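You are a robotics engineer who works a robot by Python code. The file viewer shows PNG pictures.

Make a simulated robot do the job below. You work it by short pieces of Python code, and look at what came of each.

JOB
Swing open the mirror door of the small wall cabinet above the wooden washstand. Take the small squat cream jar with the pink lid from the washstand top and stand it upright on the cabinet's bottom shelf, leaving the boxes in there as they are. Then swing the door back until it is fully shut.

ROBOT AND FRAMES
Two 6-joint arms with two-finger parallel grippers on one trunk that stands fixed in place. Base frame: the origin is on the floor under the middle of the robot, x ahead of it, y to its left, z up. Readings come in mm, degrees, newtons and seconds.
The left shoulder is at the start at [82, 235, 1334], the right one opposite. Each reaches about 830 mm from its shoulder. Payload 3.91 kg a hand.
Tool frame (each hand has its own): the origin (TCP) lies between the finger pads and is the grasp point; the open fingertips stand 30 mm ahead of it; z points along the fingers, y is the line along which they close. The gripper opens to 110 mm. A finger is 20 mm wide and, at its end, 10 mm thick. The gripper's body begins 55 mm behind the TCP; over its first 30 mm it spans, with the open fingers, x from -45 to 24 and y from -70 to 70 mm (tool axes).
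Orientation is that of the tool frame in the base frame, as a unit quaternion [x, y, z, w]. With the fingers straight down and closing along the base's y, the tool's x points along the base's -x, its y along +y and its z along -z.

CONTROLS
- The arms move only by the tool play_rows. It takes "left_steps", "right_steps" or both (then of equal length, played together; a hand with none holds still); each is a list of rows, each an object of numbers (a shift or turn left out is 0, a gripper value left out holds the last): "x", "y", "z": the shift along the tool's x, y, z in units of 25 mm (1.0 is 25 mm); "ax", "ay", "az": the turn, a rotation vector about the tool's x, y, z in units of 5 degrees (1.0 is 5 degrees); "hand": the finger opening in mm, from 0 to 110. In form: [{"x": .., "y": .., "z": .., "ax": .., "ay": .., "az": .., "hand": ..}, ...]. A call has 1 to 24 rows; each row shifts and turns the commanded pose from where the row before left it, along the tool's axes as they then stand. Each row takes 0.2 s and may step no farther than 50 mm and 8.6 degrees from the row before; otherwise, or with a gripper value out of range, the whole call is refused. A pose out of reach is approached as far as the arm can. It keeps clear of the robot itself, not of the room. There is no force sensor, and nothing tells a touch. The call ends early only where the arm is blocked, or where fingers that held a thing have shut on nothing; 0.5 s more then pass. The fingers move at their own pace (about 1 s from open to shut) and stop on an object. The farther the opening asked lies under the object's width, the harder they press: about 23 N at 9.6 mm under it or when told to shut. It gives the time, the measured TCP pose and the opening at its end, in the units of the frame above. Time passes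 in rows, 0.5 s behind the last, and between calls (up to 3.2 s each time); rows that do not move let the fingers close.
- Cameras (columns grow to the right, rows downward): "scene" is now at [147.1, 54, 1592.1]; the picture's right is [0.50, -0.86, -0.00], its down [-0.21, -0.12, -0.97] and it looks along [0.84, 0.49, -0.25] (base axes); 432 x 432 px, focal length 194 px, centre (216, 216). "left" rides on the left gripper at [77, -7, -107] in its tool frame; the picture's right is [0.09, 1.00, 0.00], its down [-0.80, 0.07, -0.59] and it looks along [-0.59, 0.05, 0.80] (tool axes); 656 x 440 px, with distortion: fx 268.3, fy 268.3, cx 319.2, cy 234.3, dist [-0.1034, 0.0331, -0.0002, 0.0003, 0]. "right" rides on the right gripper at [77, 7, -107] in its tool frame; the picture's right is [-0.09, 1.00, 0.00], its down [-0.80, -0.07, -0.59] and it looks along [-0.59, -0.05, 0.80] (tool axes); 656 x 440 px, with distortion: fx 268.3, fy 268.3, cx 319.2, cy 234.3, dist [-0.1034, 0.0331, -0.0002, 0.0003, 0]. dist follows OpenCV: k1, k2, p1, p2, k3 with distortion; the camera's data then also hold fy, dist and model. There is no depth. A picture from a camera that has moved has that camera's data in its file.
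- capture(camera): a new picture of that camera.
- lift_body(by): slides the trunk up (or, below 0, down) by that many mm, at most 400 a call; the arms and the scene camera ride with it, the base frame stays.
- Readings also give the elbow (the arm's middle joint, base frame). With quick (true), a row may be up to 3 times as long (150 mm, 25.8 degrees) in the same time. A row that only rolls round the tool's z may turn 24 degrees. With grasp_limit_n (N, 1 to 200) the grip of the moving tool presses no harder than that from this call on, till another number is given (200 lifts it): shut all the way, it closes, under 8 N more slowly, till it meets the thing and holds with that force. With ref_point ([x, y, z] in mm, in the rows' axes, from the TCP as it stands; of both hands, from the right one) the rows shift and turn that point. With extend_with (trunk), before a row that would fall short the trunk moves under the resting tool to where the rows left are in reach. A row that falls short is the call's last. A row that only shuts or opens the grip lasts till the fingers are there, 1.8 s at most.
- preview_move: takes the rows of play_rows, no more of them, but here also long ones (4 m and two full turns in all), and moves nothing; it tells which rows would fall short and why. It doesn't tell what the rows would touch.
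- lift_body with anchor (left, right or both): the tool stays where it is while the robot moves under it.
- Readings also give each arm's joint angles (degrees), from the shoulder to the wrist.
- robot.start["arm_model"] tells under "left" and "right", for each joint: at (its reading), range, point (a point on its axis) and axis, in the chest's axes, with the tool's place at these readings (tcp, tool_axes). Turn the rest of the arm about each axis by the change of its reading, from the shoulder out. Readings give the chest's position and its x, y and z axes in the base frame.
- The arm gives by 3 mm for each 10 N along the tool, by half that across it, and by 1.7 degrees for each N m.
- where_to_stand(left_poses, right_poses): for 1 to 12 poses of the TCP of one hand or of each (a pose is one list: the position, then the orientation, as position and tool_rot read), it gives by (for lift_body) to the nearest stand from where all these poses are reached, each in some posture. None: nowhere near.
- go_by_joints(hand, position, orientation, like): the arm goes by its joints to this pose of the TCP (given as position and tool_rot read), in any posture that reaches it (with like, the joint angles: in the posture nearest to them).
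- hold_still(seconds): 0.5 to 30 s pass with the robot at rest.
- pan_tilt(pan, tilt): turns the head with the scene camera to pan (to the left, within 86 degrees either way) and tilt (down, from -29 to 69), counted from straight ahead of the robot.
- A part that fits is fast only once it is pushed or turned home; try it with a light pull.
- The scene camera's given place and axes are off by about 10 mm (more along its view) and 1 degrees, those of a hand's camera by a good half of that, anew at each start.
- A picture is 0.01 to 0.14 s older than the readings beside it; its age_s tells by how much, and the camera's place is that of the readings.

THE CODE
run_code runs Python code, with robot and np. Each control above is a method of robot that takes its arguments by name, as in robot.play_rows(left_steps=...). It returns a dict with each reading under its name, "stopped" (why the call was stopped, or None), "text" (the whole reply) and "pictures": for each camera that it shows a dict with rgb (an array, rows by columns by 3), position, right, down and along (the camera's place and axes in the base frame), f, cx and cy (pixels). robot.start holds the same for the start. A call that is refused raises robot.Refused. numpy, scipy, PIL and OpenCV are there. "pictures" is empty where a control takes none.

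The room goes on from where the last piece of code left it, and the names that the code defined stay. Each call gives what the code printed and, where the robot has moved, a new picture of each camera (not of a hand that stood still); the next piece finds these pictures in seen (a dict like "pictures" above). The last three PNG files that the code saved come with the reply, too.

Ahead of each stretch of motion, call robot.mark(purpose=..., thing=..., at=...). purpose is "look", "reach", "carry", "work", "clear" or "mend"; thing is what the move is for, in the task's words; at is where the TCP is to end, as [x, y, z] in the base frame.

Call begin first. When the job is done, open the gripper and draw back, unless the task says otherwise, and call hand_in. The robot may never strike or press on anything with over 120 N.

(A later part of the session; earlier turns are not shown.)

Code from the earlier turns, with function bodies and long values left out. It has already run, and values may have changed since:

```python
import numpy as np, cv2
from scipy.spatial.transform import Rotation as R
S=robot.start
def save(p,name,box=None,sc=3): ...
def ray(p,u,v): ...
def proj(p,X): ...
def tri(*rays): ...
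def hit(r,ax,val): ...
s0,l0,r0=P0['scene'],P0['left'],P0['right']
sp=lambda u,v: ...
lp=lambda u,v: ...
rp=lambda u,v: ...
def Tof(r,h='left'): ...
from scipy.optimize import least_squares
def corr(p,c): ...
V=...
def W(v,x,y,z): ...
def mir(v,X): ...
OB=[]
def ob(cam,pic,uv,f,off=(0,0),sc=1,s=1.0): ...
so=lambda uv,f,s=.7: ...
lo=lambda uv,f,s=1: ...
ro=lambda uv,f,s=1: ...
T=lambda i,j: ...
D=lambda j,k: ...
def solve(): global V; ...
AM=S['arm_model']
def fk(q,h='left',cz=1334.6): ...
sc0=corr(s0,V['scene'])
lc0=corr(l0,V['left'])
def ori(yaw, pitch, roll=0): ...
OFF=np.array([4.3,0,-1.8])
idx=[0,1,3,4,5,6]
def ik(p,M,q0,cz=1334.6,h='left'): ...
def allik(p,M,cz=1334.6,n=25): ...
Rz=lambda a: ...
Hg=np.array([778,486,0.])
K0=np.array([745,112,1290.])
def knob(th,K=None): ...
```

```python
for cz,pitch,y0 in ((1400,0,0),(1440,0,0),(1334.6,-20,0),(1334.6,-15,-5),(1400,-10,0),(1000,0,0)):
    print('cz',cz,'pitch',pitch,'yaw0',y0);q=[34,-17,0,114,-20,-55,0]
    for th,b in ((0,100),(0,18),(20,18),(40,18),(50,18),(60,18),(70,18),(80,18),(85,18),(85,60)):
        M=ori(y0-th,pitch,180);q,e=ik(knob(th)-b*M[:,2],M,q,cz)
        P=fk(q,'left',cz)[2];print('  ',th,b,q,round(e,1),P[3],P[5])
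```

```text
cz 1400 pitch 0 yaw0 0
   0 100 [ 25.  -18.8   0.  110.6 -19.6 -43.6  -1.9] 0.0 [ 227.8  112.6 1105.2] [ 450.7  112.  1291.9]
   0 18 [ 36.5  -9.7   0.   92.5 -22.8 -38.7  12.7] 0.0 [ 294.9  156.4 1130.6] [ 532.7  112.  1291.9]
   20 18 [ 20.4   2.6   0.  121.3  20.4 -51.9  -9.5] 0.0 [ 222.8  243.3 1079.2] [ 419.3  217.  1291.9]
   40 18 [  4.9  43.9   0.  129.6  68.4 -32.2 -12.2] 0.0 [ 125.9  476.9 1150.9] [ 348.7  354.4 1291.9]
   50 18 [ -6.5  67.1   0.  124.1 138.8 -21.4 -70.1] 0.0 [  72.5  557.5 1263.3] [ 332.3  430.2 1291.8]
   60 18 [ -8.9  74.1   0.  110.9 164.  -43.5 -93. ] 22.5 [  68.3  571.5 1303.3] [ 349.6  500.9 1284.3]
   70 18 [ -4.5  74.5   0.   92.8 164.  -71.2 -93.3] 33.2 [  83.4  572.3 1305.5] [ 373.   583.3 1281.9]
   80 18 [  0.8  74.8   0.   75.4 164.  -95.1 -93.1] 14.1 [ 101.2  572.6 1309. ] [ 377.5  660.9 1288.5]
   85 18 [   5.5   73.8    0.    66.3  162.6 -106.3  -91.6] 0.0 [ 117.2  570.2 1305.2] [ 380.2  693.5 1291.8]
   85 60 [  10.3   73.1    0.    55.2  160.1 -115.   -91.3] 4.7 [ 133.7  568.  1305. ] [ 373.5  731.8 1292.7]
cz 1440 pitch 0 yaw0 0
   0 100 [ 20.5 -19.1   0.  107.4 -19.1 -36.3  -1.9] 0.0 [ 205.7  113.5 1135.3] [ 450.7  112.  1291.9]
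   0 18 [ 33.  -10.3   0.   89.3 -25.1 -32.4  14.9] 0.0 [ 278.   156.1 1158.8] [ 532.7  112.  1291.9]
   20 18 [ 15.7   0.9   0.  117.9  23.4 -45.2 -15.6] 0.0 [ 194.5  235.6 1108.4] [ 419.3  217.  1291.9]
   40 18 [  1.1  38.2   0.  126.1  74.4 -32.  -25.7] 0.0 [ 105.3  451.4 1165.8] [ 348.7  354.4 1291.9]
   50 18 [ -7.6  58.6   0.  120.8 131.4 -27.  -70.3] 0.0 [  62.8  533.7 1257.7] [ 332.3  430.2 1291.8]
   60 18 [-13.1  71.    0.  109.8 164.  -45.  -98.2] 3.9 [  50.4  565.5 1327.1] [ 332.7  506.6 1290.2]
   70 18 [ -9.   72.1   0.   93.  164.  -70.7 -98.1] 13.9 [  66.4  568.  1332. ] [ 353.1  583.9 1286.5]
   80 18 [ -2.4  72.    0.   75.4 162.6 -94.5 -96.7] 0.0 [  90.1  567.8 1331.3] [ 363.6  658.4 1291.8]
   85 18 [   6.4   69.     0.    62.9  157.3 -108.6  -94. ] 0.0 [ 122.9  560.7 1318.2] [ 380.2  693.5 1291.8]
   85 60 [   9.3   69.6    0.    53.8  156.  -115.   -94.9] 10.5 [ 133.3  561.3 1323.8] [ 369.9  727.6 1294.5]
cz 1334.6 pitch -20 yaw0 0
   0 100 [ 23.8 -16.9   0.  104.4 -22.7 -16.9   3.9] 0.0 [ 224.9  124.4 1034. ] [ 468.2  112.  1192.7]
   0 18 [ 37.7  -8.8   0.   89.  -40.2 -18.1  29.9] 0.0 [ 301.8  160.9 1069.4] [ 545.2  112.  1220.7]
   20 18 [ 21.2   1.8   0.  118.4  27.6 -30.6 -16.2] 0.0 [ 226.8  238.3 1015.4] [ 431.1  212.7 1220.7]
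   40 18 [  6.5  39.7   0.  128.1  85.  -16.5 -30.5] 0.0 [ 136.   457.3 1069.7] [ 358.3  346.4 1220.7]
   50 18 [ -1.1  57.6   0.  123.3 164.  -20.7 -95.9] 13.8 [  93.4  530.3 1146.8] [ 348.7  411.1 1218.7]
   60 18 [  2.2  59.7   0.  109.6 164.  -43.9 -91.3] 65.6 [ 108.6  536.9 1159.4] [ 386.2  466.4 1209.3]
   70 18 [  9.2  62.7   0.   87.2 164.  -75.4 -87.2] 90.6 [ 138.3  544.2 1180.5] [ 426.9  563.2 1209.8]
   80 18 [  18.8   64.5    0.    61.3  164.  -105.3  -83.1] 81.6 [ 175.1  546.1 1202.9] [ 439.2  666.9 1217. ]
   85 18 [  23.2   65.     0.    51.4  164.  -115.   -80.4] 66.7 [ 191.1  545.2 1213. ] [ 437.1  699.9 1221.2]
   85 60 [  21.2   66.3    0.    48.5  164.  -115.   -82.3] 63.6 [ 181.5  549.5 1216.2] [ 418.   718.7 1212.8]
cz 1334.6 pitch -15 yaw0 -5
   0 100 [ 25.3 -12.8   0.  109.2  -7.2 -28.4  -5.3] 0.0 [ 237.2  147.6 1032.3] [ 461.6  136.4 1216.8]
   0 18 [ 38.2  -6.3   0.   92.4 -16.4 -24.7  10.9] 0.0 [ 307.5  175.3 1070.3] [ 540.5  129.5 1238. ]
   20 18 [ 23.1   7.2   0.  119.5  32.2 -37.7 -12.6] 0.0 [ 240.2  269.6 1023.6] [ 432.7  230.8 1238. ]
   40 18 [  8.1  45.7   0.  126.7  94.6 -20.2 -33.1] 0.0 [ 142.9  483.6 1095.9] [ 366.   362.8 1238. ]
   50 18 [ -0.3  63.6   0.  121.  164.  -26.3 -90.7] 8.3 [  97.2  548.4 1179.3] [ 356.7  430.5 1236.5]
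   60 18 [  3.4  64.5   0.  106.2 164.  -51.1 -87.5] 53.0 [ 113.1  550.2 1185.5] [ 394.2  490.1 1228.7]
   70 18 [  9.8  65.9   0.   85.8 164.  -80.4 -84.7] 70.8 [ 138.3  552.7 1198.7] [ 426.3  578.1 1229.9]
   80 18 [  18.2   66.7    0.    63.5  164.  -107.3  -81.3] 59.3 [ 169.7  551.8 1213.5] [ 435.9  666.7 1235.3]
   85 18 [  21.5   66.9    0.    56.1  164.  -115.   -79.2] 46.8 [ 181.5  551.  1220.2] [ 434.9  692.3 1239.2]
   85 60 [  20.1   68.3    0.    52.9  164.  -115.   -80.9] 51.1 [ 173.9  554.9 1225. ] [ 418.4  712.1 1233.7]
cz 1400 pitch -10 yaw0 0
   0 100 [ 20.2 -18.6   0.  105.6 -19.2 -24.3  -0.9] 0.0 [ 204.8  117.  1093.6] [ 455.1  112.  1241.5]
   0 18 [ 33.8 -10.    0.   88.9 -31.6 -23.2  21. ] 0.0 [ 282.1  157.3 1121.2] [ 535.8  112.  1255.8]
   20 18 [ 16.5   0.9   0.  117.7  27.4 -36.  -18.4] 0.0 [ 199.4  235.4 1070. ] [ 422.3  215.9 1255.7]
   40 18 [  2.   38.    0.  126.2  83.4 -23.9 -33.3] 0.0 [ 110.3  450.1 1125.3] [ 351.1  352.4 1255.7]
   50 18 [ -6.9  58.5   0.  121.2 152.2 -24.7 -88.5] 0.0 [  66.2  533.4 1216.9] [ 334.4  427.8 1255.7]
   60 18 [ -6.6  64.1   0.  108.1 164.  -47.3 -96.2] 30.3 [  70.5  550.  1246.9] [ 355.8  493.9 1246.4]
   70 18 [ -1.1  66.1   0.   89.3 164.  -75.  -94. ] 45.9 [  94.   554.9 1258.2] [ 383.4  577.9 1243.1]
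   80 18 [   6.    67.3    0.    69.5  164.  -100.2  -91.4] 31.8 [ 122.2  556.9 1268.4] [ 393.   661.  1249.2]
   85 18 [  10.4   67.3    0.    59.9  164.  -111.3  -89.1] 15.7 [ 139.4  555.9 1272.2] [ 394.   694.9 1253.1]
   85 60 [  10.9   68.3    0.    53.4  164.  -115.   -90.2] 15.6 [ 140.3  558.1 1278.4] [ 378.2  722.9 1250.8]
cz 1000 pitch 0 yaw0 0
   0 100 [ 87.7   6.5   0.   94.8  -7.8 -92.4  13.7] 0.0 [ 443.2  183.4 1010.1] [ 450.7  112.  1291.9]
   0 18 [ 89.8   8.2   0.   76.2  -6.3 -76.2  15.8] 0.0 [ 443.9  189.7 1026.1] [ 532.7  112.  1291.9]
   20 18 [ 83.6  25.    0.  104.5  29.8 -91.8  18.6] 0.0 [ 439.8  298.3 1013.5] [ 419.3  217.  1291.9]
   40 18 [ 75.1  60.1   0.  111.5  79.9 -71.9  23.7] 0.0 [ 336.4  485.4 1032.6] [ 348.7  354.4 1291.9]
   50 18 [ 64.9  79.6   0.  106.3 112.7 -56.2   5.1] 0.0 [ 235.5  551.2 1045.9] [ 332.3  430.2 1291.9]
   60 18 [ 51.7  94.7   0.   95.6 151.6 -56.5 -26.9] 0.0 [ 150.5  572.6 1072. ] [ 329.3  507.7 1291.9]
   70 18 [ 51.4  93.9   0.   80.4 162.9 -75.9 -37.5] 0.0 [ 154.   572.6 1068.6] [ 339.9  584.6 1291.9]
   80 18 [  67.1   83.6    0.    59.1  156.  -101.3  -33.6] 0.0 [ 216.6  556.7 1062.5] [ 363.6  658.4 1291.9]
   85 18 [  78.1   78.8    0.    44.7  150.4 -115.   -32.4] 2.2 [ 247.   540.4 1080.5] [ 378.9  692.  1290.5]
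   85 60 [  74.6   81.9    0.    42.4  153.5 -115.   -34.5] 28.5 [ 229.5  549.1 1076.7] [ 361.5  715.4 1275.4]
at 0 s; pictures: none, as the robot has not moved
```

```python
for cz,pitch,y0,lag in ((1435,15,0,1),(1435,20,0,1),(1435,25,-5,1),(1435,15,-8,.8),(1050,10,0,1),(1000,10,0,1)):
    print('cz',cz,'pitch',pitch,'yaw0',y0,lag);q=[34,-17,0,114,-20,-55,0]
    for th,b in ((0,100),(0,18),(20,18),(40,18),(50,18),(60,18),(70,18),(80,18),(80,60)):
        M=ori(y0-th*lag,pitch,180);q,e=ik(knob(th)-b*M[:,2],M,q,cz)
        P=fk(q,'left',cz)[2];print('  ',th,b,q,round(e,1),P[3],P[5])
```

```text
cz 1435 pitch 15 yaw0 0 1
   0 100 [ 31.5 -16.5   0.  111.  -20.1 -65.5   0.5] 0.0 [ 261.6  121.2 1155.1] [ 460.6  112.  1366.9]
   0 18 [ 39.3  -8.7   0.   91.9 -18.1 -55.7  10.4] 0.0 [ 308.8  159.6 1175.7] [ 539.8  112.  1345.7]
   20 18 [ 23.7   3.2   0.  121.2  17.2 -69.5  -6.2] 0.0 [ 241.7  245.1 1122.9] [ 426.   214.6 1345.7]
   40 18 [  8.2  44.6   0.  130.4  63.1 -49.3  -4.9] 0.0 [ 143.9  479.1 1191.9] [ 354.1  349.9 1345.7]
   50 18 [ -4.   68.9   0.  125.3 107.4 -29.6 -38. ] 0.0 [  83.   561.6 1308.4] [ 336.9  424.8 1345.7]
   60 18 [-16.5  87.    0.  114.6 163.9 -37.7 -92.7] 0.0 [  63.3  584.5 1416.2] [ 332.9  501.6 1345.6]
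   70 18 [-14.3  86.1   0.   98.7 164.  -63.2 -97.1] 6.9 [  66.8  584.3 1410.6] [ 349.5  578.  1342.9]
   80 18 [ -5.   81.1   0.   81.  157.1 -88.6 -96.1] 0.0 [  84.8  580.9 1379.8] [ 364.8  651.4 1345.6]
   80 60 [ -3.2  82.1   0.   72.3 157.6 -96.6 -97.4] 0.0 [  90.1  581.7 1385.9] [ 357.8  691.4 1356.5]
cz 1435 pitch 20 yaw0 0 1
   0 100 [ 35.7 -14.7   0.  110.3 -19.6 -74.3   2. ] 0.0 [ 283.7  128.2 1166.9] [ 468.2  112.  1391.1]
   0 18 [ 41.7  -7.8   0.   91.5 -16.4 -62.7  10.3] 0.0 [ 320.7  162.3 1185.3] [ 545.3  112.  1363. ]
   20 18 [ 26.6   3.9   0.  121.1  16.5 -76.9  -4.4] 0.0 [ 258.3  247.  1131.7] [ 431.1  212.7 1363. ]
   40 18 [ 11.2  45.4   0.  131.   62.5 -56.4  -1.5] 0.0 [ 159.9  481.6 1199.1] [ 358.3  346.3 1363. ]
   50 18 [ -1.8  70.7   0.  126.2 101.  -33.7 -29.2] 0.0 [  92.1  565.3 1319.2] [ 340.4  420.6 1363. ]
   60 18 [-16.8  91.4   0.  115.7 161.7 -36.  -88.9] 0.0 [  70.1  585.1 1442. ] [ 335.6  496.9 1363. ]
   70 18 [-16.1  90.9   0.  100.3 164.  -60.7 -96.9] 5.7 [  70.5  585.2 1439. ] [ 350.2  572.9 1360.6]
   80 18 [ -6.   84.    0.   82.9 155.1 -86.5 -95.6] 0.0 [  84.   583.3 1397.5] [ 365.8  646.  1363. ]
   80 60 [ -4.7  85.5   0.   74.7 156.3 -94.1 -97.5] 0.0 [  87.8  584.  1406.6] [ 358.9  684.9 1377.3]
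cz 1435 pitch 25 yaw0 -5 1
   0 100 [ 39.8  -7.9   0.  110.1  -9.6 -83.5   2.2] 0.0 [ 312.5  163.7 1177.7] [ 478.9  134.9 1414.4]
   0 18 [ 44.   -4.4   0.   91.3  -7.4 -69.    6.5] 0.0 [ 335.1  180.3 1194.4] [ 552.9  128.4 1379.8]
   20 18 [ 29.9   8.5   0.  119.3  24.1 -82.6  -3.9] 0.0 [ 277.9  272.4 1145.7] [ 444.   225.5 1379.8]
   40 18 [ 14.9  47.4   0.  128.2  70.1 -62.   -5.7] 0.0 [ 177.9  488.8 1213.6] [ 374.7  354.  1379.8]
   50 18 [  3.   70.3   0.  123.6 104.2 -43.8 -31.6] 0.0 [ 109.8  564.  1318.4] [ 357.9  425.3 1379.8]
   60 18 [ -9.5  87.8   0.  113.6 146.4 -45.  -74.9] 0.0 [  79.   585.  1419.9] [ 353.7  498.4 1379.7]
   70 18 [-11.9  90.8   0.   99.6 156.7 -65.5 -91.7] 0.0 [  77.7  585.3 1437.9] [ 362.2  571.2 1379.7]
   80 18 [  0.1  82.2   0.   81.9 147.1 -92.3 -92.2] 0.0 [  98.9  581.5 1387.5] [ 383.3  641.3 1379.7]
   80 60 [   3.    83.3    0.    73.5  147.5 -100.   -93.7] 0.0 [ 105.9  582.1 1395.6] [ 380.   679.3 1397.5]
cz 1435 pitch 15 yaw0 -8 0.8
   0 100 [ 31.5  -8.1   0.  112.7  -5.1 -68.   -2. ] 0.0 [ 273.6  170.3 1147.5] [ 463.3  151.  1366.9]
   0 18 [ 38.8  -4.4   0.   93.1  -4.4 -55.5   2.9] 0.0 [ 312.5  185.6 1172.8] [ 541.8  140.  1345.7]
   20 18 [ 24.    6.8   0.  120.2  23.8 -68.6  -7.1] 0.0 [ 244.9  266.3 1126. ] [ 431.3  227.6 1345.7]
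   40 18 [  8.2  44.6   0.  130.4  63.1 -49.3  -4.9] 0.0 [ 143.9  479.1 1191.9] [ 354.1  349.9 1345.7]
   50 18 [ -4.7  69.1   0.  126.7 102.5 -27.7 -32.9] 0.0 [  80.4  562.1 1309.6] [ 331.6  420.2 1345.7]
   60 18 [-17.5  87.    0.  116.7 164.  -32.2 -92.3] 6.6 [  61.2  584.4 1416.4] [ 327.   492.4 1342.9]
   70 18 [-15.3  85.7   0.  100.6 164.  -56.9 -96.2] 22.0 [  63.9  584.  1408.4] [ 345.3  569.6 1336.7]
   80 18 [ -12.8   85.7    0.    84.7  164.   -78.6 -100. ] 8.0 [  69.4  584.1 1407.5] [ 345.9  646.4 1342.7]
   80 60 [ -11.2   86.1    0.    75.8  164.   -87.7 -100.8] 13.6 [  73.6  584.4 1409.7] [ 339.   688.  1352.1]
cz 1050 pitch 10 yaw0 0 1
   0 100 [  87.7    6.7    0.    93.9   -5.2 -101.3   14.1] 0.0 [ 443.3  184.  1060.8] [ 455.1  112.  1342.2]
   0 18 [ 87.9   7.7   0.   77.5  -4.2 -85.1  15.4] 0.0 [ 444.   189.5 1063.3] [ 535.9  112.  1328. ]
   20 18 [  81.5   24.4    0.   106.    32.3 -100.6   18.8] 0.0 [ 439.5  298.  1049.6] [ 422.3  215.9 1328. ]
   40 18 [ 72.6  60.4   0.  113.3  83.5 -79.3  23.1] 0.0 [ 332.7  489.4 1072.2] [ 351.1  352.4 1328. ]
   50 18 [ 61.4  81.2   0.  108.3 114.7 -62.7   3.6] 0.0 [ 224.2  556.4 1091.6] [ 334.3  427.8 1328. ]
   60 18 [ 43.9 100.1   0.   97.6 154.6 -60.5 -32.1] 0.0 [ 122.8  573.  1136.7] [ 330.9  505.  1328. ]
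   70 18 [ 43.   98.6   0.   82.7 163.6 -80.3 -43.2] 0.0 [ 128.6  574.  1129.5] [ 340.9  581.6 1328. ]
   80 18 [  61.1   85.6    0.    62.3  153.7 -106.7  -38.3] 0.0 [ 201.7  562.9 1105.2] [ 364.1  655.3 1328. ]
   80 60 [  67.2   84.9    0.    52.3  149.9 -115.   -38.2] 6.7 [ 209.7  558.6 1116.2] [ 353.2  691.8 1331.1]
cz 1000 pitch 10 yaw0 0 1
   0 100 [  95.4    9.3    0.    85.8   -2.4 -100.8   15. ] 0.0 [ 441.   187.4 1061.8] [ 455.1  112.  1342.2]
   0 18 [ 95.7   9.7   0.   69.2  -2.  -84.5  15.5] 0.0 [ 441.   189.5 1064.3] [ 535.9  112.  1328. ]
   20 18 [  89.2   25.4    0.    98.3   33.4 -101.1   17.7] 0.0 [ 439.6  291.8 1047.9] [ 422.3  215.9 1328. ]
   40 18 [ 82.4  56.3   0.  105.5  82.1 -87.   21.3] 0.0 [ 356.4  461.4 1058.5] [ 351.1  352.4 1328. ]
   50 18 [ 75.5  72.4   0.  100.7 107.8 -76.4   8.1] 0.0 [ 279.3  526.2 1060. ] [ 334.3  427.8 1328. ]
   60 18 [ 68.3  83.4   0.   90.6 132.1 -76.8 -11.7] 0.0 [ 218.   555.8 1064.9] [ 330.9  505.  1328. ]
   70 18 [ 68.6  84.7   0.   75.3 143.8 -91.5 -24.3] 0.0 [ 211.3  557.6 1068.8] [ 340.9  581.6 1328. ]
   80 18 [  81.    78.7    0.    52.7  141.4 -114.7  -28.8] 0.0 [ 248.1  538.1 1088.5] [ 364.1  655.3 1328. ]
   80 60 [  78.9   82.1    0.    49.8  143.9 -115.   -31. ] 24.2 [ 229.3  546.8 1088.1] [ 344.7  681.4 1318.5]
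at 0 s; pictures: none, as the robot has not moved
```

```python
import time
m=AM['left'];AX=np.array(m['axis']);PT=np.array(m['point']);AT=np.array(m['at']);RG=np.array(m['range']);CH=np.array(S['chest axes']).T
def rod(a,t):
    K=np.array([[0,-a[2],a[1]],[a[2],0,-a[0]],[-a[1],a[0],0]]);return np.eye(3)+np.sin(t)*K+(1-np.cos(t))*K@K
def fkj(q,cz):
    Rm=CH.copy();t=np.array([1.8,-.5,cz])+OFF;P=[];A=[]
    for i in idx:
        P.append(Rm@PT[i]+t);A.append(Rm@AX[i]);Ri=rod(AX[i],np.radians(q[i]-AT[i]));t=t+Rm@(PT[i]-Ri@PT[i]);Rm=Rm@Ri
    p=Rm@m['tcp']+t;P=np.array(P);A=np.array(A)
    return p,Rm@np.array(m['tool_axes']).T,np.vstack([np.cross(A,p-P).T,300*A.T]),P
def ikf(p,M,q,cz):
    q=np.array(q,float)
    for it in range(40):
        a,b,J,P=fkj(q,cz);E=M@b.T
        e=np.r_[p-a,150*np.array([E[2,1]-E[1,2],E[0,2]-E[2,0],E[1,0]-E[0,1]])]
        if np.linalg.norm(e)<.2:break
        d=np.linalg.solve(J.T@J+25*np.eye(6),J.T@e);d*=min(1,.35/np.abs(d).max());q[idx]+=np.degrees(d)
    return q,np.linalg.norm(e)
def marg(q): return min(np.minimum(q-RG[:,0],RG[:,1]-q)[idx].min(),abs(q[5])-10,98-q[1])
t0=time.time();out=[]
for cz in (1000,1100,1170,1250,1334,1400,1435):
  for pitch in (-55,-45,-35,-25,-15,0,10,20,30,40):
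    for y0 in (0,-8,-15):
      M=ori(y0,pitch,180);qa,e=ikf(K0-18*M[:,2],M,[45,0,0,90,-10,-50-pitch,0],cz)
      for fl in (0,1):
        q=qa.copy()
        if fl: q[4]+=180;q[5]*=-1;q[6]+=180
        q=(q+180)%360-180;Q=[];mm=99
        for th,b in [(0,60)]+[(t,18) for t in range(0,81,8)]+[(80,50)]:
            M=ori(y0-th,pitch,180);q,e=ikf(knob(th)-b*M[:,2],M,q,cz);Q.append(q);mm=min(mm,marg(q) if e<1 else -99)
            if mm<-5:break
        if mm>0: out.append((mm,cz,pitch,y0,np.abs(np.diff(Q,axis=0)).max(),Q[0],Q[-1]))
for o in sorted(out,key=lambda o:-o[0])[:30]:print(round(o[0],1),o[1:4],round(o[4]),o[5],o[6])
print(time.time()-t0)
```

```text
17.0 (1334, -55, 0) 19 [ 39.5  -6.    0.   58.3   7.9  49.7 -16.5] [-0.7 56.3  0.  79.  21.8 95.1 85.6]
15.5 (1334, -55, -8) 18 [38.9 -3.9  0.  59.4  2.5 48.2 -4.4] [ 3.4 54.6  0.  75.3 19.8 99.5 94.5]
14.2 (1250, -55, -15) 22 [41.8 -1.1  0.  71.1 -1.  33.8  6.3] [ 6.  62.8  0.  82.2 28.  94.2 99.9]
11.8 (1334, -55, -15) 17 [39.  -1.9  0.  59.2 -2.  48.4  6.2] [  6.9  53.    0.   72.3  18.6 103.2 102.1]
11.6 (1400, -55, 0) 22 [ 40.8  -5.6   0.   43.    7.3  63.7 -14.4] [  2.2  48.5   0.   68.2  14.1 103.4  87.8]
11.3 (1334, -45, -8) 28 [33.4 -5.2  0.  74.3  0.7 28.5 -3.9] [  4.4  59.2   0.   72.   14.4 102.2  95.3]
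10.7 (1250, -55, -8) 24 [41.8 -3.3  0.  71.2  5.2 33.8 -6.7] [ 2.  65.3  0.  85.  30.2 91.3 91.6]
10.7 (1400, -45, 0) 23 [ 32.6  -7.8   0.   62.3   7.5  42.4 -17.1] [  1.9  53.5   0.   66.7   9.  104.3  87.4]
10.1 (1435, 20, -8) 32 [ 38.   -5.2   0.  102.9  -4.3 -69.6   1.7] [   7.2   77.8    0.    70.9  146.4 -104.9  -92.6]
9.0 (1435, 30, -8) 28 [ 44.8  -2.8   0.   99.7  -2.5 -82.9   4. ] [   5.9   82.9    0.    76.4  142.  -100.7  -91.6]
7.9 (1334, -45, -15) 25 [33.5 -2.4  0.  74.2 -8.2 28.9 11.6] [  9.   57.1   0.   68.2  12.7 107.1 102.8]
7.7 (1334, -45, 0) 33 [ 33.9  -8.1   0.   73.2  10.8  30.5 -21.3] [-1.1 61.8  0.  76.7 17.3 96.6 86.3]
7.5 (1435, 40, -15) 20 [ 51.5   3.4   0.   93.6   9.6 -92.9   2.1] [  14.3   81.     0.    78.6  130.4 -107.5  -88.9]
7.0 (1250, -55, 0) 26 [ 42.3  -5.6   0.   70.2  12.1  35.5 -21.3] [-2.9 68.2  0.  88.5 33.6 88.2 81.6]
6.5 (1400, -55, -8) 21 [40.  -3.7  0.  44.4  2.5 62.1 -3.9] [  6.1  47.4   0.   64.1  12.8 108.5  96.1]
6.0 (1435, -55, 0) 27 [ 44.2  -5.2   0.   29.6   8.   73.8 -13.4] [  4.4  44.9   0.   60.7  10.6 109.   88.5]
6.0 (1435, -35, 0) 33 [ 27.2  -9.6   0.   70.2   9.3  29.9 -20.2] [  3.7  54.4   0.   60.   -0.6 109.   86.3]
5.8 (1435, 10, -8) 34 [ 31.8  -7.1   0.  103.4  -4.7 -54.   -0.7] [   8.4   72.9    0.    65.8  150.9 -108.8  -92.8]
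5.6 (1435, 40, -8) 27 [ 51.8  -0.3   0.   93.8   0.5 -93.7   6.1] [  4.8  88.    0.   82.2 137.6 -96.3 -89.6]
5.6 (1435, -45, 0) 20 [ 33.   -7.4   0.   54.6   7.   49.6 -15.7] [  4.1  49.6   0.   59.8   4.9 109.4  87.5]
5.5 (1400, 40, -15) 22 [ 55.8   4.9   0.   93.3  11.2 -96.6   3.7] [  17.5   83.4    0.    78.2  133.1 -109.5  -85.9]
5.1 (1400, -35, 0) 44 [ 27.8 -10.    0.   76.   12.2  23.5 -23.7] [  1.5  58.6   0.   66.2   3.9 104.4  86.8]
4.3 (1400, -45, -8) 21 [32.  -5.1  0.  63.5 -0.2 40.6 -3. ] [  7.1  51.8   0.   61.6   6.9 110.7  95.5]
3.6 (1435, 30, -15) 22 [ 44.6   1.9   0.   99.5   8.2 -82.4   0.4] [  15.1   76.9    0.    72.1  135.1 -111.4  -90.5]
2.8 (1400, -35, -8) 36 [27.4 -6.4  0.  77.3 -3.5 21.2 -1. ] [  7.9  56.2   0.   60.2   0.8 112.2  94.5]
2.8 (1170, -55, -15) 34 [47.3  0.5  0.  77.6  3.  22.   3.9] [ 7.  72.9  0.  87.5 37.9 88.3 98.1]
2.6 (1400, 30, -15) 24 [ 48.9   3.4   0.   99.9   9.3 -86.7   2.2] [  17.4   79.7    0.    72.3  138.3 -112.4  -87.3]
2.2 (1400, -55, -15) 20 [40.1 -2.   0.  44.2 -1.4 62.3  5.4] [  9.4  46.2   0.   60.7  12.2 112.8 103.4]
1.9 (1250, -45, -15) 45 [38.2 -1.2  0.  83.4 -9.5 15.1 14.4] [  8.3  66.6   0.   77.   21.9  98.5 102.6]
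1.7 (1435, 0, -8) 36 [ 27.   -8.2   0.  101.   -3.4 -37.   -3.2] [   9.3   68.1    0.    61.3  155.8 -112.2  -92.3]
3.235671281814575
at 0 s; pictures: none, as the robot has not moved
```

```python
Mk=ori(-3,-50,180);pre=np.array([660,114,1235.])
qp,e=ikf(pre,Mk,[39,-6,0,58,8,50,-16],1334.6);print(qp,e)
def jpath(qa,qb,cz,n=10):
    for t in np.linspace(0,1,n+1):
        q=np.array(qa)*(1-t)+np.array(qb)*t;p,M,J,P=fkj(q,cz)
        print(round(t,2),'tcp',p,'dir',np.round(M[:,2],1),'elb',P[2],'wr',P[4],'cam',p+M@[90,0,-120])
jpath(S['left_joint angles'],qp,1334.6)
quat=lambda M:[float(x) for x in R.from_matrix(M).as_quat()]
poses=[]
for th in (0,20,40,60,80,85):
    M=Rz(-th)@Mk;poses.append([float(x) for x in knob(th)-18*M[:,2]]+quat(M))
print(robot.where_to_stand(left_poses=poses)['text'])
```

```text
[27.5 -9.2  0.  78.4 -0.4 35.3 -9.9] 0.00029243544133171267
0.0 tcp [ 365.7  474.3 1440.5] dir [ 0. -0. -1.] elb [  78.4  479.9 1583.7] wr [ 365.3  474.4 1630.5] cam [ 275.4  474.3 1560.3]
0.1 tcp [ 425.5  527.5 1391.3] dir [ 0.3 -0.  -1. ] elb [  87.5  534.2 1515.5] wr [ 372.4  533.6 1573.7] cam [ 305.5  532.6 1481.2]
0.2 tcp [ 486.6  564.1 1341.7] dir [ 0.5 -0.1 -0.8] elb [ 103.2  569.2 1436.9] wr [ 386.3  574.7 1502.8] cam [ 346.8  571.7 1395.8]
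0.3 tcp [ 545.2  581.3 1293.5] dir [ 0.7 -0.1 -0.7] elb [ 124.7  582.7 1353.1] wr [ 406.7  593.8 1423. ] cam [ 396.2  588.9 1309.5]
0.4 tcp [ 598.5  576.7 1248.9] dir [ 0.9 -0.1 -0.5] elb [ 150.5  573.6 1269.8] wr [ 432.2  588.6 1340.1] cam [ 450.1  582.8 1227.6]
0.5 tcp [ 643.9  548.6 1211. ] dir [ 1.  -0.1 -0.3] elb [ 178.4  542.5 1192.5] wr [ 460.7  558.4 1260.4] cam [ 504.6  552.7 1155.3]
0.6 tcp [ 679.   496.8 1183.2] dir [ 1. -0. -0.] elb [ 205.8  491.4 1126. ] wr [ 489.2  504.1 1189.7] cam [ 556.   499.3 1097.3]
0.7 tcp [ 701.2  422.6 1169.2] dir [ 1.  -0.   0.2] elb [ 230.   423.5 1074.6] wr [ 514.6  428.3 1133.6] cam [ 600.2  424.5 1058.2]
0.8 tcp [ 707.4  329.8 1172.2] dir [ 0.9 -0.   0.4] elb [ 248.   343.3 1041.1] wr [ 533.4  335.2 1096.3] cam [ 633.5  331.8 1041.7]
0.9 tcp [ 694.7  224.3 1194.2] dir [ 0.8 -0.   0.6] elb [ 257.5  255.8 1027.2] wr [ 542.1  230.4 1081.1] cam [ 651.9  226.2 1050.4]
1.0 tcp [ 660.  114. 1235.] dir [ 0.6 -0.   0.8] elb [ 256.5  166.9 1033.4] wr [ 538.   120.4 1089.5] cam [ 651.8  114.4 1085.2]
by: -100.0
at 0 s; pictures: scene
```

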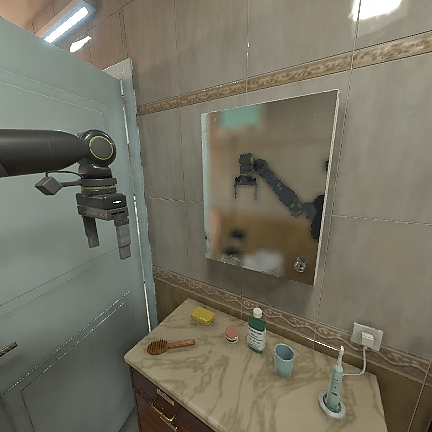

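```python
def pose(p,M): return [float(x) for x in p]+quat(M)
for y0,pitch in ((-3,-50),(-10,-50),(-5,-58)):
    Mk=ori(y0,pitch,180)
    print(y0,pitch,'pre',robot.where_to_stand(left_poses=[pose(pre,Mk)])['text'],robot.where_to_stand(left_poses=[pose(pre+[0,50,0],Mk)])['text'])
    print([ (th,robot.where_to_stand(left_poses=[pose(knob(th)-18*(Rz(-th)@Mk)[:,2],Rz(-th)@Mk)])['by']) for th in (0,10,20,40,60,80,85)])
```

```text
-3 -50 pre by: -100.0 by: -100.0
[(0, -200.0), (10, 0.0), (20, 0.0), (40, 0.0), (60, 0.0), (80, 0.0), (85, -100.0)]
-10 -50 pre by: -100.0 by: -100.0
[(0, -200.0), (10, -100.0), (20, 0.0), (40, 0.0), (60, 0.0), (80, -100.0), (85, -200.0)]
-5 -58 pre by: -100.0 by: -100.0
[(0, -200.0), (10, -100.0), (20, 0.0), (40, 0.0), (60, 0.0), (80, 0.0), (85, -100.0)]
at 0 s; pictures: scene
```

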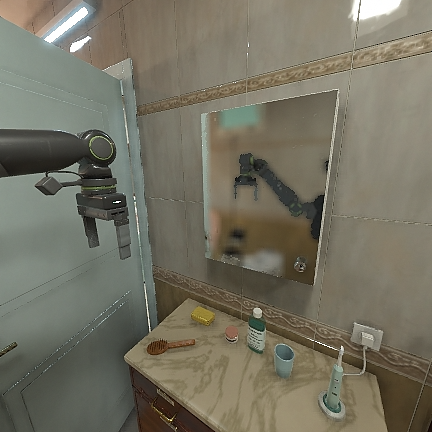

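```python
def row(p0,M0,p1,M1,hand=None):
    d=M0.T@(np.array(p1)-p0)/25;a=np.degrees(R.from_matrix(M0.T@M1).as_rotvec())/5
    r=dict(zip(('x','y','z','ax','ay','az'),map(float,np.r_[d,a])))
    if hand is not None:r['hand']=float(hand)
    return r
p,M=Tof(S)
for y0,pitch in ((-3,-50),(-10,-50),(-8,20)):
    Mk=ori(y0,pitch,180)
    for tgt in (pre,K0-18*Mk[:,2]):
        r=robot.preview_move(left_steps=[row(p,M,tgt,Mk)]);print(y0,pitch,tgt,r['text'],'\n')
for y0,pitch,th in ((-3,-50,0),(-3,-50,10),(-10,-50,10),(-3,-50,20),(-3,-50,80),(-3,-50,85),(-10,-50,80)):
    Mk=Rz(-th)@ori(y0,pitch,180)
    print(y0,pitch,th,[ikf(knob(th)-18*Mk[:,2],Mk,[30,th*.7,0,70,10,40+th*.7,th],cz)[0] for cz in (1334,1234,1134)])
```

```text
-3 -50 [ 660.  114. 1235.] left hand would fall short: row 1 (row 1: joint 2 at its end (1 is at the shoulder); short by 292.0 mm and 80.0 degrees; another posture of the arm reaches the last pose; with extend_with the robot looks for a place from which the rows are in reach) 

-3 -50 [ 733.4  112.6 1276.2] left hand would fall short: row 1 (row 1: joint 2 at its end (1 is at the shoulder); short by 343.0 mm and 88.0 degrees; another posture of the arm reaches the last pose; with extend_with the robot looks for a place from which the rows are in reach) 

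-10 -50 [ 660.  114. 1235.] left hand would fall short: row 1 (row 1: joint 2 at its end (1 is at the shoulder); short by 278.0 mm and 76.0 degrees; another posture of the arm reaches the last pose; with extend_with the robot looks for a place from which the rows are in reach) 

-10 -50 [ 733.6  114.  1276.2] left hand would fall short: row 1 (row 1: joint 2 at its end (1 is at the shoulder); short by 326.0 mm and 84.0 degrees; another posture of the arm reaches the last pose; with extend_with the robot looks for a place from which the rows are in reach) 

-8 20 [ 660.  114. 1235.] left hand would fall short: row 1 (row 1: joint 2 at its end (1 is at the shoulder); short by 373.0 mm and 51.0 degrees; another posture of the arm reaches the last pose; with extend_with the robot looks for a place from which the rows are in reach) 

-8 20 [ 728.3  114.4 1296.2] left hand would fall short: row 1 (row 1: joint 2 at its end (1 is at the shoulder); short by 428.0 mm and 56.0 degrees; another posture of the arm reaches the last pose; with extend_with the robot looks for a place from which the rows are in reach) 

-3 -50 0 [array([ 42.1,  -4.6,   0. ,  62.7,  10.2,  37.5, -15.4]), array([ 47.6,  -3.3,   0. ,  73.2,  21.2,  22.7, -25.9]), array([ 56.7,  -0.7,   0. ,  77.2,  52.7,  13.4, -55.5])]
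-3 -50 10 [array([30.5, -4.1,  0. , 82.7, -7.9, 28. ,  8.8]), array([37.8, -2.4,  0. , 92. , -5.5, 11.7,  8.1]), array([ 48.5,   0.9,   0. ,  95.7, -40.8,  -3.3,  46.4])]
-10 -50 10 [array([ 30.8,  -1.8,   0. ,  82.2, -14.9,  29.5,  22.4]), array([ 38. ,   0.2,   0. ,  91.4, -21.4,  13.5,  31.5]), array([ 48.5,   3.6,   0. ,  95.1,  61.2,  -2.4, -47.5])]
-3 -50 20 [array([ 21.4,  -0.5,   0. ,  97.1, -25.6,  25.9,  37.3]), array([ 30. ,   2.2,   0. , 106.2, -51.4,  10.1,  66.4]), array([ 42.2,   6.7,   0. , 110. ,  27.1, -10.1,  -7.6])]
-3 -50 80 [array([-0.2, 60.2,  0. , 83.1, 20.4, 92.1, 87. ]), array([-1.7, 75.1,  0. , 91.7, 35.4, 85.6, 82.9]), array([-3.6, 92.8,  0. , 94.5, 53.2, 86. , 79.5])]
-3 -50 85 [array([  3.9,  60.4,   0. ,  74.1,  20.6, 100.1,  95.7]), array([ 2.5, 73.6,  0. , 83. , 33.5, 92.3, 93.4]), array([ 3.2, 87.3,  0. , 86.1, 47.1, 88.5, 92.8])]
-10 -50 80 [array([ 3.5, 58.4,  0. , 80.2, 18.4, 96.2, 94.6]), array([ 3.1, 71.7,  0. , 88.9, 31.6, 88.2, 91.9]), array([ 5. , 85.5,  0. , 91.9, 45.5, 84.2, 90.8])]
at 0 s; pictures: scene
```

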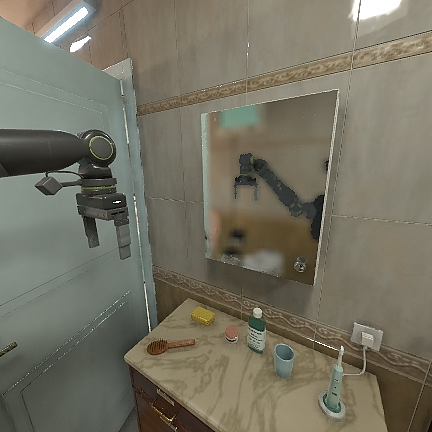

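```python
M1=ori(-3,-30,180);w1=np.array([580,330,1250.])
q1,e=ikf(w1,M1,[10,30,0,100,20,10,-16],1334.6);print(q1,e)
M1=ori(-3,-45,180);w1=np.array([570,330,1230.])
q1,e=ikf(w1,M1,[10,30,0,100,20,20,-16],1334.6);print(q1,e)
jpath(S['left_joint angles'],q1,1334.6)
Mk=ori(-3,-50,180);q=q1
from scipy.spatial.transform import Slerp
def lin(p0,M0,p1,M1,n):
    sl=Slerp([0,1],R.from_matrix([M0,M1]));return [(np.array(p0)*(1-t)+np.array(p1)*t,sl(t).as_matrix()) for t in np.linspace(0,1,n+1)[1:]]
def sim(path,q,cz,every=1):
    for i,(p,M) in enumerate(path):
        q,e=ikf(p,M,q,cz)
        if i%every==0 or i==len(path)-1: P=fkj(q,cz)[3];print(i,p,q,round(e,1),'elb',P[2],'wr',P[4])
    return q
sim(lin(w1,M1,pre,Mk,8),q1,1334.6)
```

```text
[  9.1  27.2   0.  113.1 113.1   9.8 -87.3] 0.050959859053081695
[  8.7  21.9   0.  102.3  29.9  25.5  -8.9] 0.14472926659589627
0.0 tcp [ 365.7  474.3 1440.5] dir [ 0. -0. -1.] elb [  78.4  479.9 1583.7] wr [ 365.3  474.4 1630.5] cam [ 275.4  474.3 1560.3]
0.1 tcp [ 414.7  509.8 1388.4] dir [ 0.2 -0.  -1. ] elb [  87.6  524.1 1531.2] wr [ 375.   515.4 1574.2] cam [ 301.7  516.8 1486.8]
0.2 tcp [ 463.2  531.3 1338.9] dir [ 0.4 -0.1 -0.9] elb [  97.6  556.9 1471. ] wr [ 385.1  543.8 1511.7] cam [ 332.2  545.4 1410.7]
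0.3 tcp [ 508.9  538.8 1294.9] dir [ 0.6 -0.1 -0.8] elb [ 107.9  577.1 1405.5] wr [ 395.2  559.  1445.8] cam [ 366.   559.3 1335.6]
0.4 tcp [ 549.2  532.9 1258.7] dir [ 0.8 -0.1 -0.6] elb [ 118.1  583.8 1337.3] wr [ 404.9  560.6 1379.1] cam [ 401.5  558.3 1265.1]
0.5 tcp [ 581.5  515.3 1231.9] dir [ 0.9 -0.2 -0.4] elb [ 127.9  576.8 1269. ] wr [ 413.7  549.  1314.3] cam [ 437.1  543.2 1202.8]
0.6 tcp [ 603.7  488.2 1215.2] dir [ 1.  -0.2 -0.2] elb [ 136.8  556.4 1203.4] wr [ 421.4  525.  1253.9] cam [ 470.7  515.5 1151.5]
0.7 tcp [ 614.   454.1 1208.1] dir [ 1.  -0.2  0. ] elb [ 144.5  523.3 1143. ] wr [ 427.6  490.  1200.1] cam [ 500.4  477.7 1113.1]
0.8 tcp [ 611.6  415.3 1209.5] dir [ 0.9 -0.2  0.3] elb [ 150.7  478.9 1090.2] wr [ 432.2  445.6 1154.9] cam [ 524.2  432.5 1088.8]
0.9 tcp [ 596.6  373.5 1217.5] dir [ 0.9 -0.1  0.5] elb [ 155.1  424.9 1047. ] wr [ 434.9  393.8 1119.7] cam [ 540.7  382.7 1078.5]
1.0 tcp [ 570.   330.1 1230. ] dir [ 0.7 -0.   0.7] elb [ 157.6  363.4 1015.1] wr [ 435.7  337.1 1095.7] cam [ 548.8  331.2 1081.5]
0 [ 581.2  303.  1230.6] [ 10.9  16.9   0.  101.1  23.5  24.6  -7.2] 0.0 elb [ 172.   333.8 1008.2] wr [ 448.5  310.  1094.9]
1 [ 592.5  276.  1231.2] [13.1 12.1  0.  99.4 17.2 24.5 -5.5] 0.0 elb [ 185.5  304.8 1004.4] wr [ 461.2  282.9 1094. ]
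2 [ 603.8  249.  1231.9] [15.3  7.6  0.  97.2 11.6 25.1 -4.3] 0.0 elb [ 198.2  276.8 1003.6] wr [ 474.   255.8 1093.2]
3 [ 615.   222.  1232.5] [17.4  3.5  0.  94.5  7.  26.2 -3.8] 0.0 elb [ 210.2  250.5 1005.5] wr [ 486.8  228.7 1092.5]
4 [ 626.2  195.  1233.1] [19.7 -0.3  0.  91.3  3.5 27.8 -4.2] 0.0 elb [ 221.7  226.2 1009.7] wr [ 499.5  201.7 1091.7]
5 [ 637.5  168.  1233.8] [22.1 -3.7  0.  87.6  1.2 29.9 -5.4] 0.0 elb [ 233.   204.2 1015.9] wr [ 512.3  174.6 1090.9]
6 [ 648.8  141.  1234.4] [24.6 -6.7  0.  83.3 -0.1 32.4 -7.4] 0.0 elb [ 244.5  184.4 1023.8] wr [ 525.2  147.5 1090.2]
7 [ 660.  114. 1235.] [27.5 -9.2  0.  78.4 -0.4 35.3 -9.9] 0.0 elb [ 256.5  166.9 1033.4] wr [ 538.   120.4 1089.5]
at 0 s; pictures: none, as the robot has not moved
```

```python
fl=lambda a:[float(x) for x in a]
robot.mark(purpose='reach',thing='mirror door knob',at=fl(w1))
last=robot.go_by_joints(hand='left',position=fl(w1),orientation=quat(M1),like=fl(q1))
print(last['text'])
```

```text
Traceback (most recent call last):
  File "code14", line 4, in <module>
    last=robot.go_by_joints(hand='left',position=fl(w1),orientation=quat(M1),like=fl(q1))
Refused: it found no way there; nothing moved
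at 0 s; pictures: scene
```

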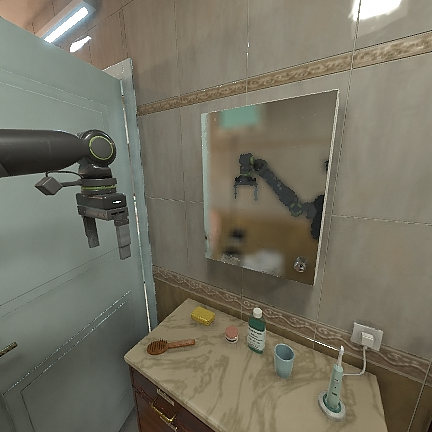

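```python
qs=np.array(S['left_joint angles'])
for t in (.72,.62,.5):
    q=qs*(1-t)+q1*t;p,M,_,_=fkj(q,1334.6);M=R.from_matrix(M).as_matrix()
    try:
        robot.mark(purpose='reach',thing='mirror door knob',at=fl(p))
        last=robot.go_by_joints(hand='left',position=fl(p),orientation=quat(M),like=fl(q))
        print(t,q,p,last['text']);break
    except robot.Refused as e: print(t,e)
```

```text
0.72 it found no way there; nothing moved
0.62 [  8.6  65.1   0.   98.6  70.2 -20.8  -4. ] [ 606.8  481.8 1213. ] time: 3.0
left_position: [607.4, 481.4, 1211.4]
left_tool_rot: [0.08, 0.756, -0.06, 0.647]
left_width: 109.9
left_joint angles: [8.7, 64.7, 0.0, 98.4, 70.1, -20.8, -4.5]
left_elbow: [133.1, 550.3, 1192.6]
right_position: [395.4, -563.1, 1408.5]
right_tool_rot: [-0.001, 1.0, 0.0, -0.001]
right_width: 110.3
right_joint angles: [-4.0, 131.5, 0.0, 77.8, 131.5, -94.1, -10.1]
right_elbow: [109.8, -500.8, 1561.9]
trunk travel left (down, up): [-829.0, 111.0]
chest position: [4.2, -0.3, 1335.0]
chest axes: [[1.0, 0.0, -0.0028], [0.0, 1.0, 0.0], [0.0028, 0.0, 1.0]]
head pan, tilt: [30.3, 14.2]
at 3 s; pictures: scene, left
```

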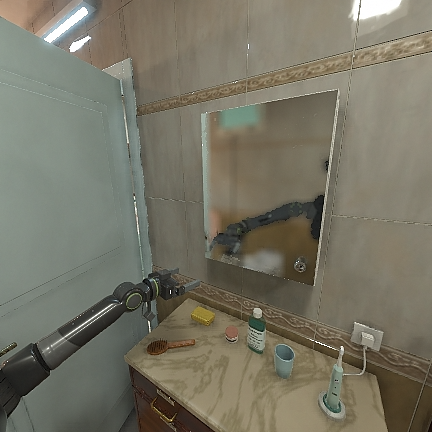

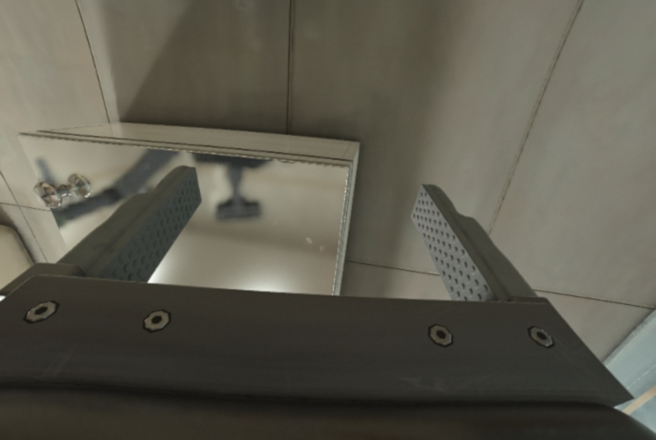

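```python
l1,s1=seen['left'],seen['scene'];last1=last
save(l1,'a.png',(0,100,140,220),8)
save(l1,'b.png',(270,110,390,230),8)
save(s1,'c.png',(110,250,230,330),8)
print(s1['position'],s0['position'])
```

```text
[ 147.8   54.5 1592.4] [ 147.1   54.  1592.1]
at 3 s; pictures: a.png, b.png, c.png
```

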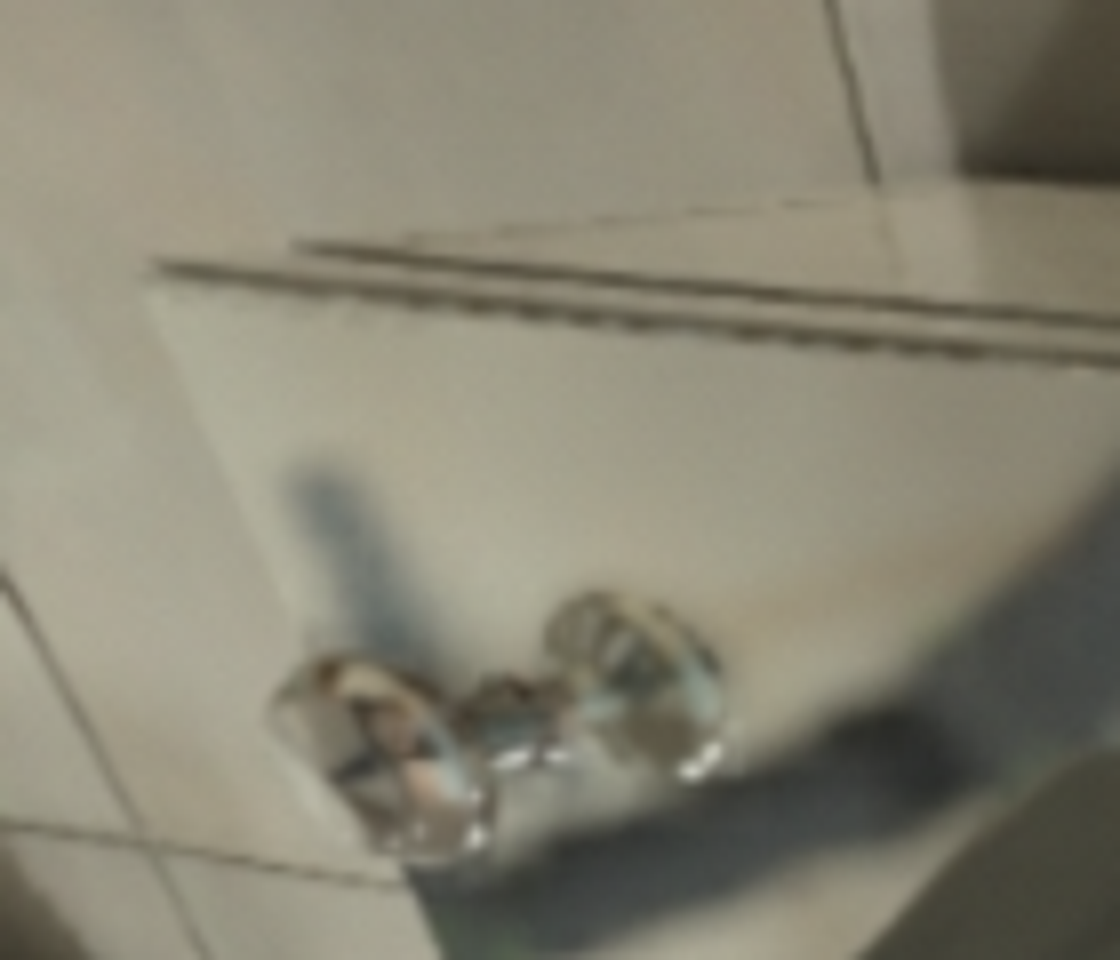

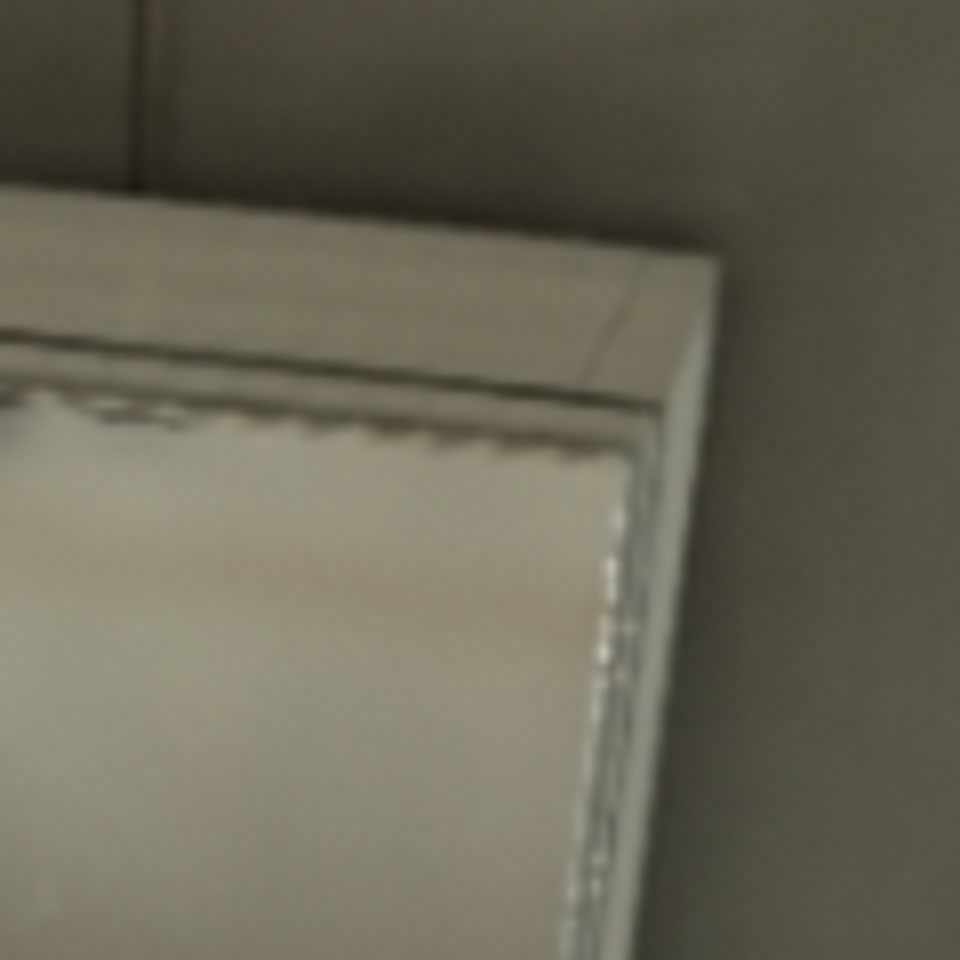

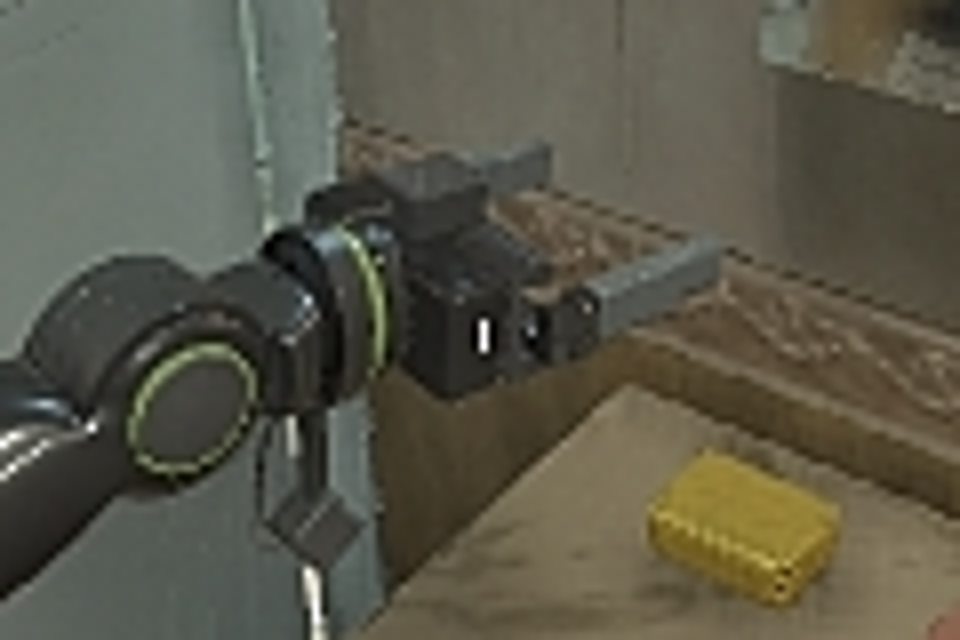

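```python
V['knob']=np.array([745,112,1290.]);V['cab']=np.array([790,915.])
ob('scene',s0,(362,433),'knob',(270,230),12,.5)
ob('left',l1,(380,758),'knob',(0,100),8,.7)
ob('left',l1,(640,686),lambda v:mir(v,v['knob']),(0,100),8,.7)
ob('left',l1,(140,266),D(1,3),(0,100),8,1)
ob('left',l1,(632,452),D(2,3),(270,110),8,.7)
CB=lambda i,j:(lambda v:W(v,v['cab'][i],v['door'][j],v['door'][3]))
ob('left',l1,(662,408),CB(0,2),(270,110),8,.7);ob('left',l1,(720,260),CB(1,2),(270,110),8,.7)
ob('left',l1,(285,246),CB(0,1),(0,100),8,1.5);ob('left',l1,(955,180),CB(1,1),(0,100),8,1.5)
pA,MA=Tof(last1)
ob('scene',s1,(548,165),lambda v:pA+MA@[0,59,30],(110,250),8,1);ob('scene',s1,(717,257),lambda v:pA+MA@[0,-60,30],(110,250),8,1)
solve()
for c in (l1,corr(l1,V['left'])):
    print([(proj(c,pA+MA@[x,y,30])[0]-[170,150])*4 for y in (-55,55) for x in (10,-10)])
save(l1,'a.png',(170,150,460,250),4)
lc=corr(l1,V['left']);d=np.linalg.norm(V['knob']-lc['position'])
for a,b in (((310,660),(460,856)),((440,705),(325,805))):
    print('ball dia',d*np.arccos(ray(lc,a[0]/8,100+a[1]/8)[1]@ray(lc,b[0]/8,100+b[1]/8)[1]))
```

```text
scene [ 0.1 -0.6  0.6 -5.  -0.2 -2.4] +- [0.2 0.3 0.2 3.9 2.3 4. ]
left [-0.2 -0.1  0.2  4.1  1.1 22.2] +- [0.3 0.3 0.2 3.6 2.7 2.8]
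right [-0.2  0.2  0.3  0.3  2.   0.1] +- [0.4 0.3 0.3 3.4 3.8 4.2]
jar [783.8 367.8 882.2] +- [5.9 4.1 6.5]
cap [ 796.6  258.7 1026.3] +- [5.4 3.4 4.7]
cup [754.5 137.7 929.9] +- [5.9 4.1 6.1]
tip [ 714.2  -23.2 1074.8] +- [5.2 3.7 4.4]
sponge [817.2 547.5 873.2] +- [13.   7.4 14.6]
tab [ 493.1  920.2 -167.4  721.5  828.4] +- [3.4 6.8 3.9 6.1 5.4]
yaw [0.1] +- [0.2]
door [ 766.8   71.3  486.8 1220.  1777.3] +- [2.5 3.7 3.  2.2 3.3]
hb [684.2 498.  847. ] +- [7.  5.1 9.9]
knob [ 745.6  112.8 1289. ] +- [2.5 3.5 2.2]
cab [787.4 919.3] +- [3.2 5.1]
[[ 0.3  0.2  0.1  0.1  0.1  0.1  0.  -0.   0.  -0.  -0.1 -0.  -0.2 -0.1  0.2  0.1 -0.2 -0.2  0.1 -0.   0.1 -0.1 -0.2 -0.4 -0.1  0.5 -0.4  0.2 -0.9
  -0.6  0.6  0.4  0.1 -1.1  2.4 -0.6 -1.2  0.4  0.6 -0.2 -0.3]
 [ 0.3  0.4 -0.1  0.1 -0.   0.2 -0.1 -0.2 -0.  -0.   0.1  0.1  0.2  0.2 -0.2 -0.3  0.  -0.4  0.4 -0.4 -0.  -0.3  0.2  0.3  0.1  0.2 -0.2 -0.2 -0.4
   0.6  0.3  0.4 -0.5 -0.6 -1.   0.6  1.   0.4  0.6 -0.8 -0.4]]
[array([206.4, 116.8]), array([222. , 239.3]), array([979.3, 179.1]), array([941.8, 293.3])]
[array([108.2,  68.4]), array([134.7, 213.2]), array([1012.2,  137.9]), array([967.1, 272.7])]
ball dia 33.950914794050234
ball dia 21.569886053611693
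at 3 s; pictures: a.png
```

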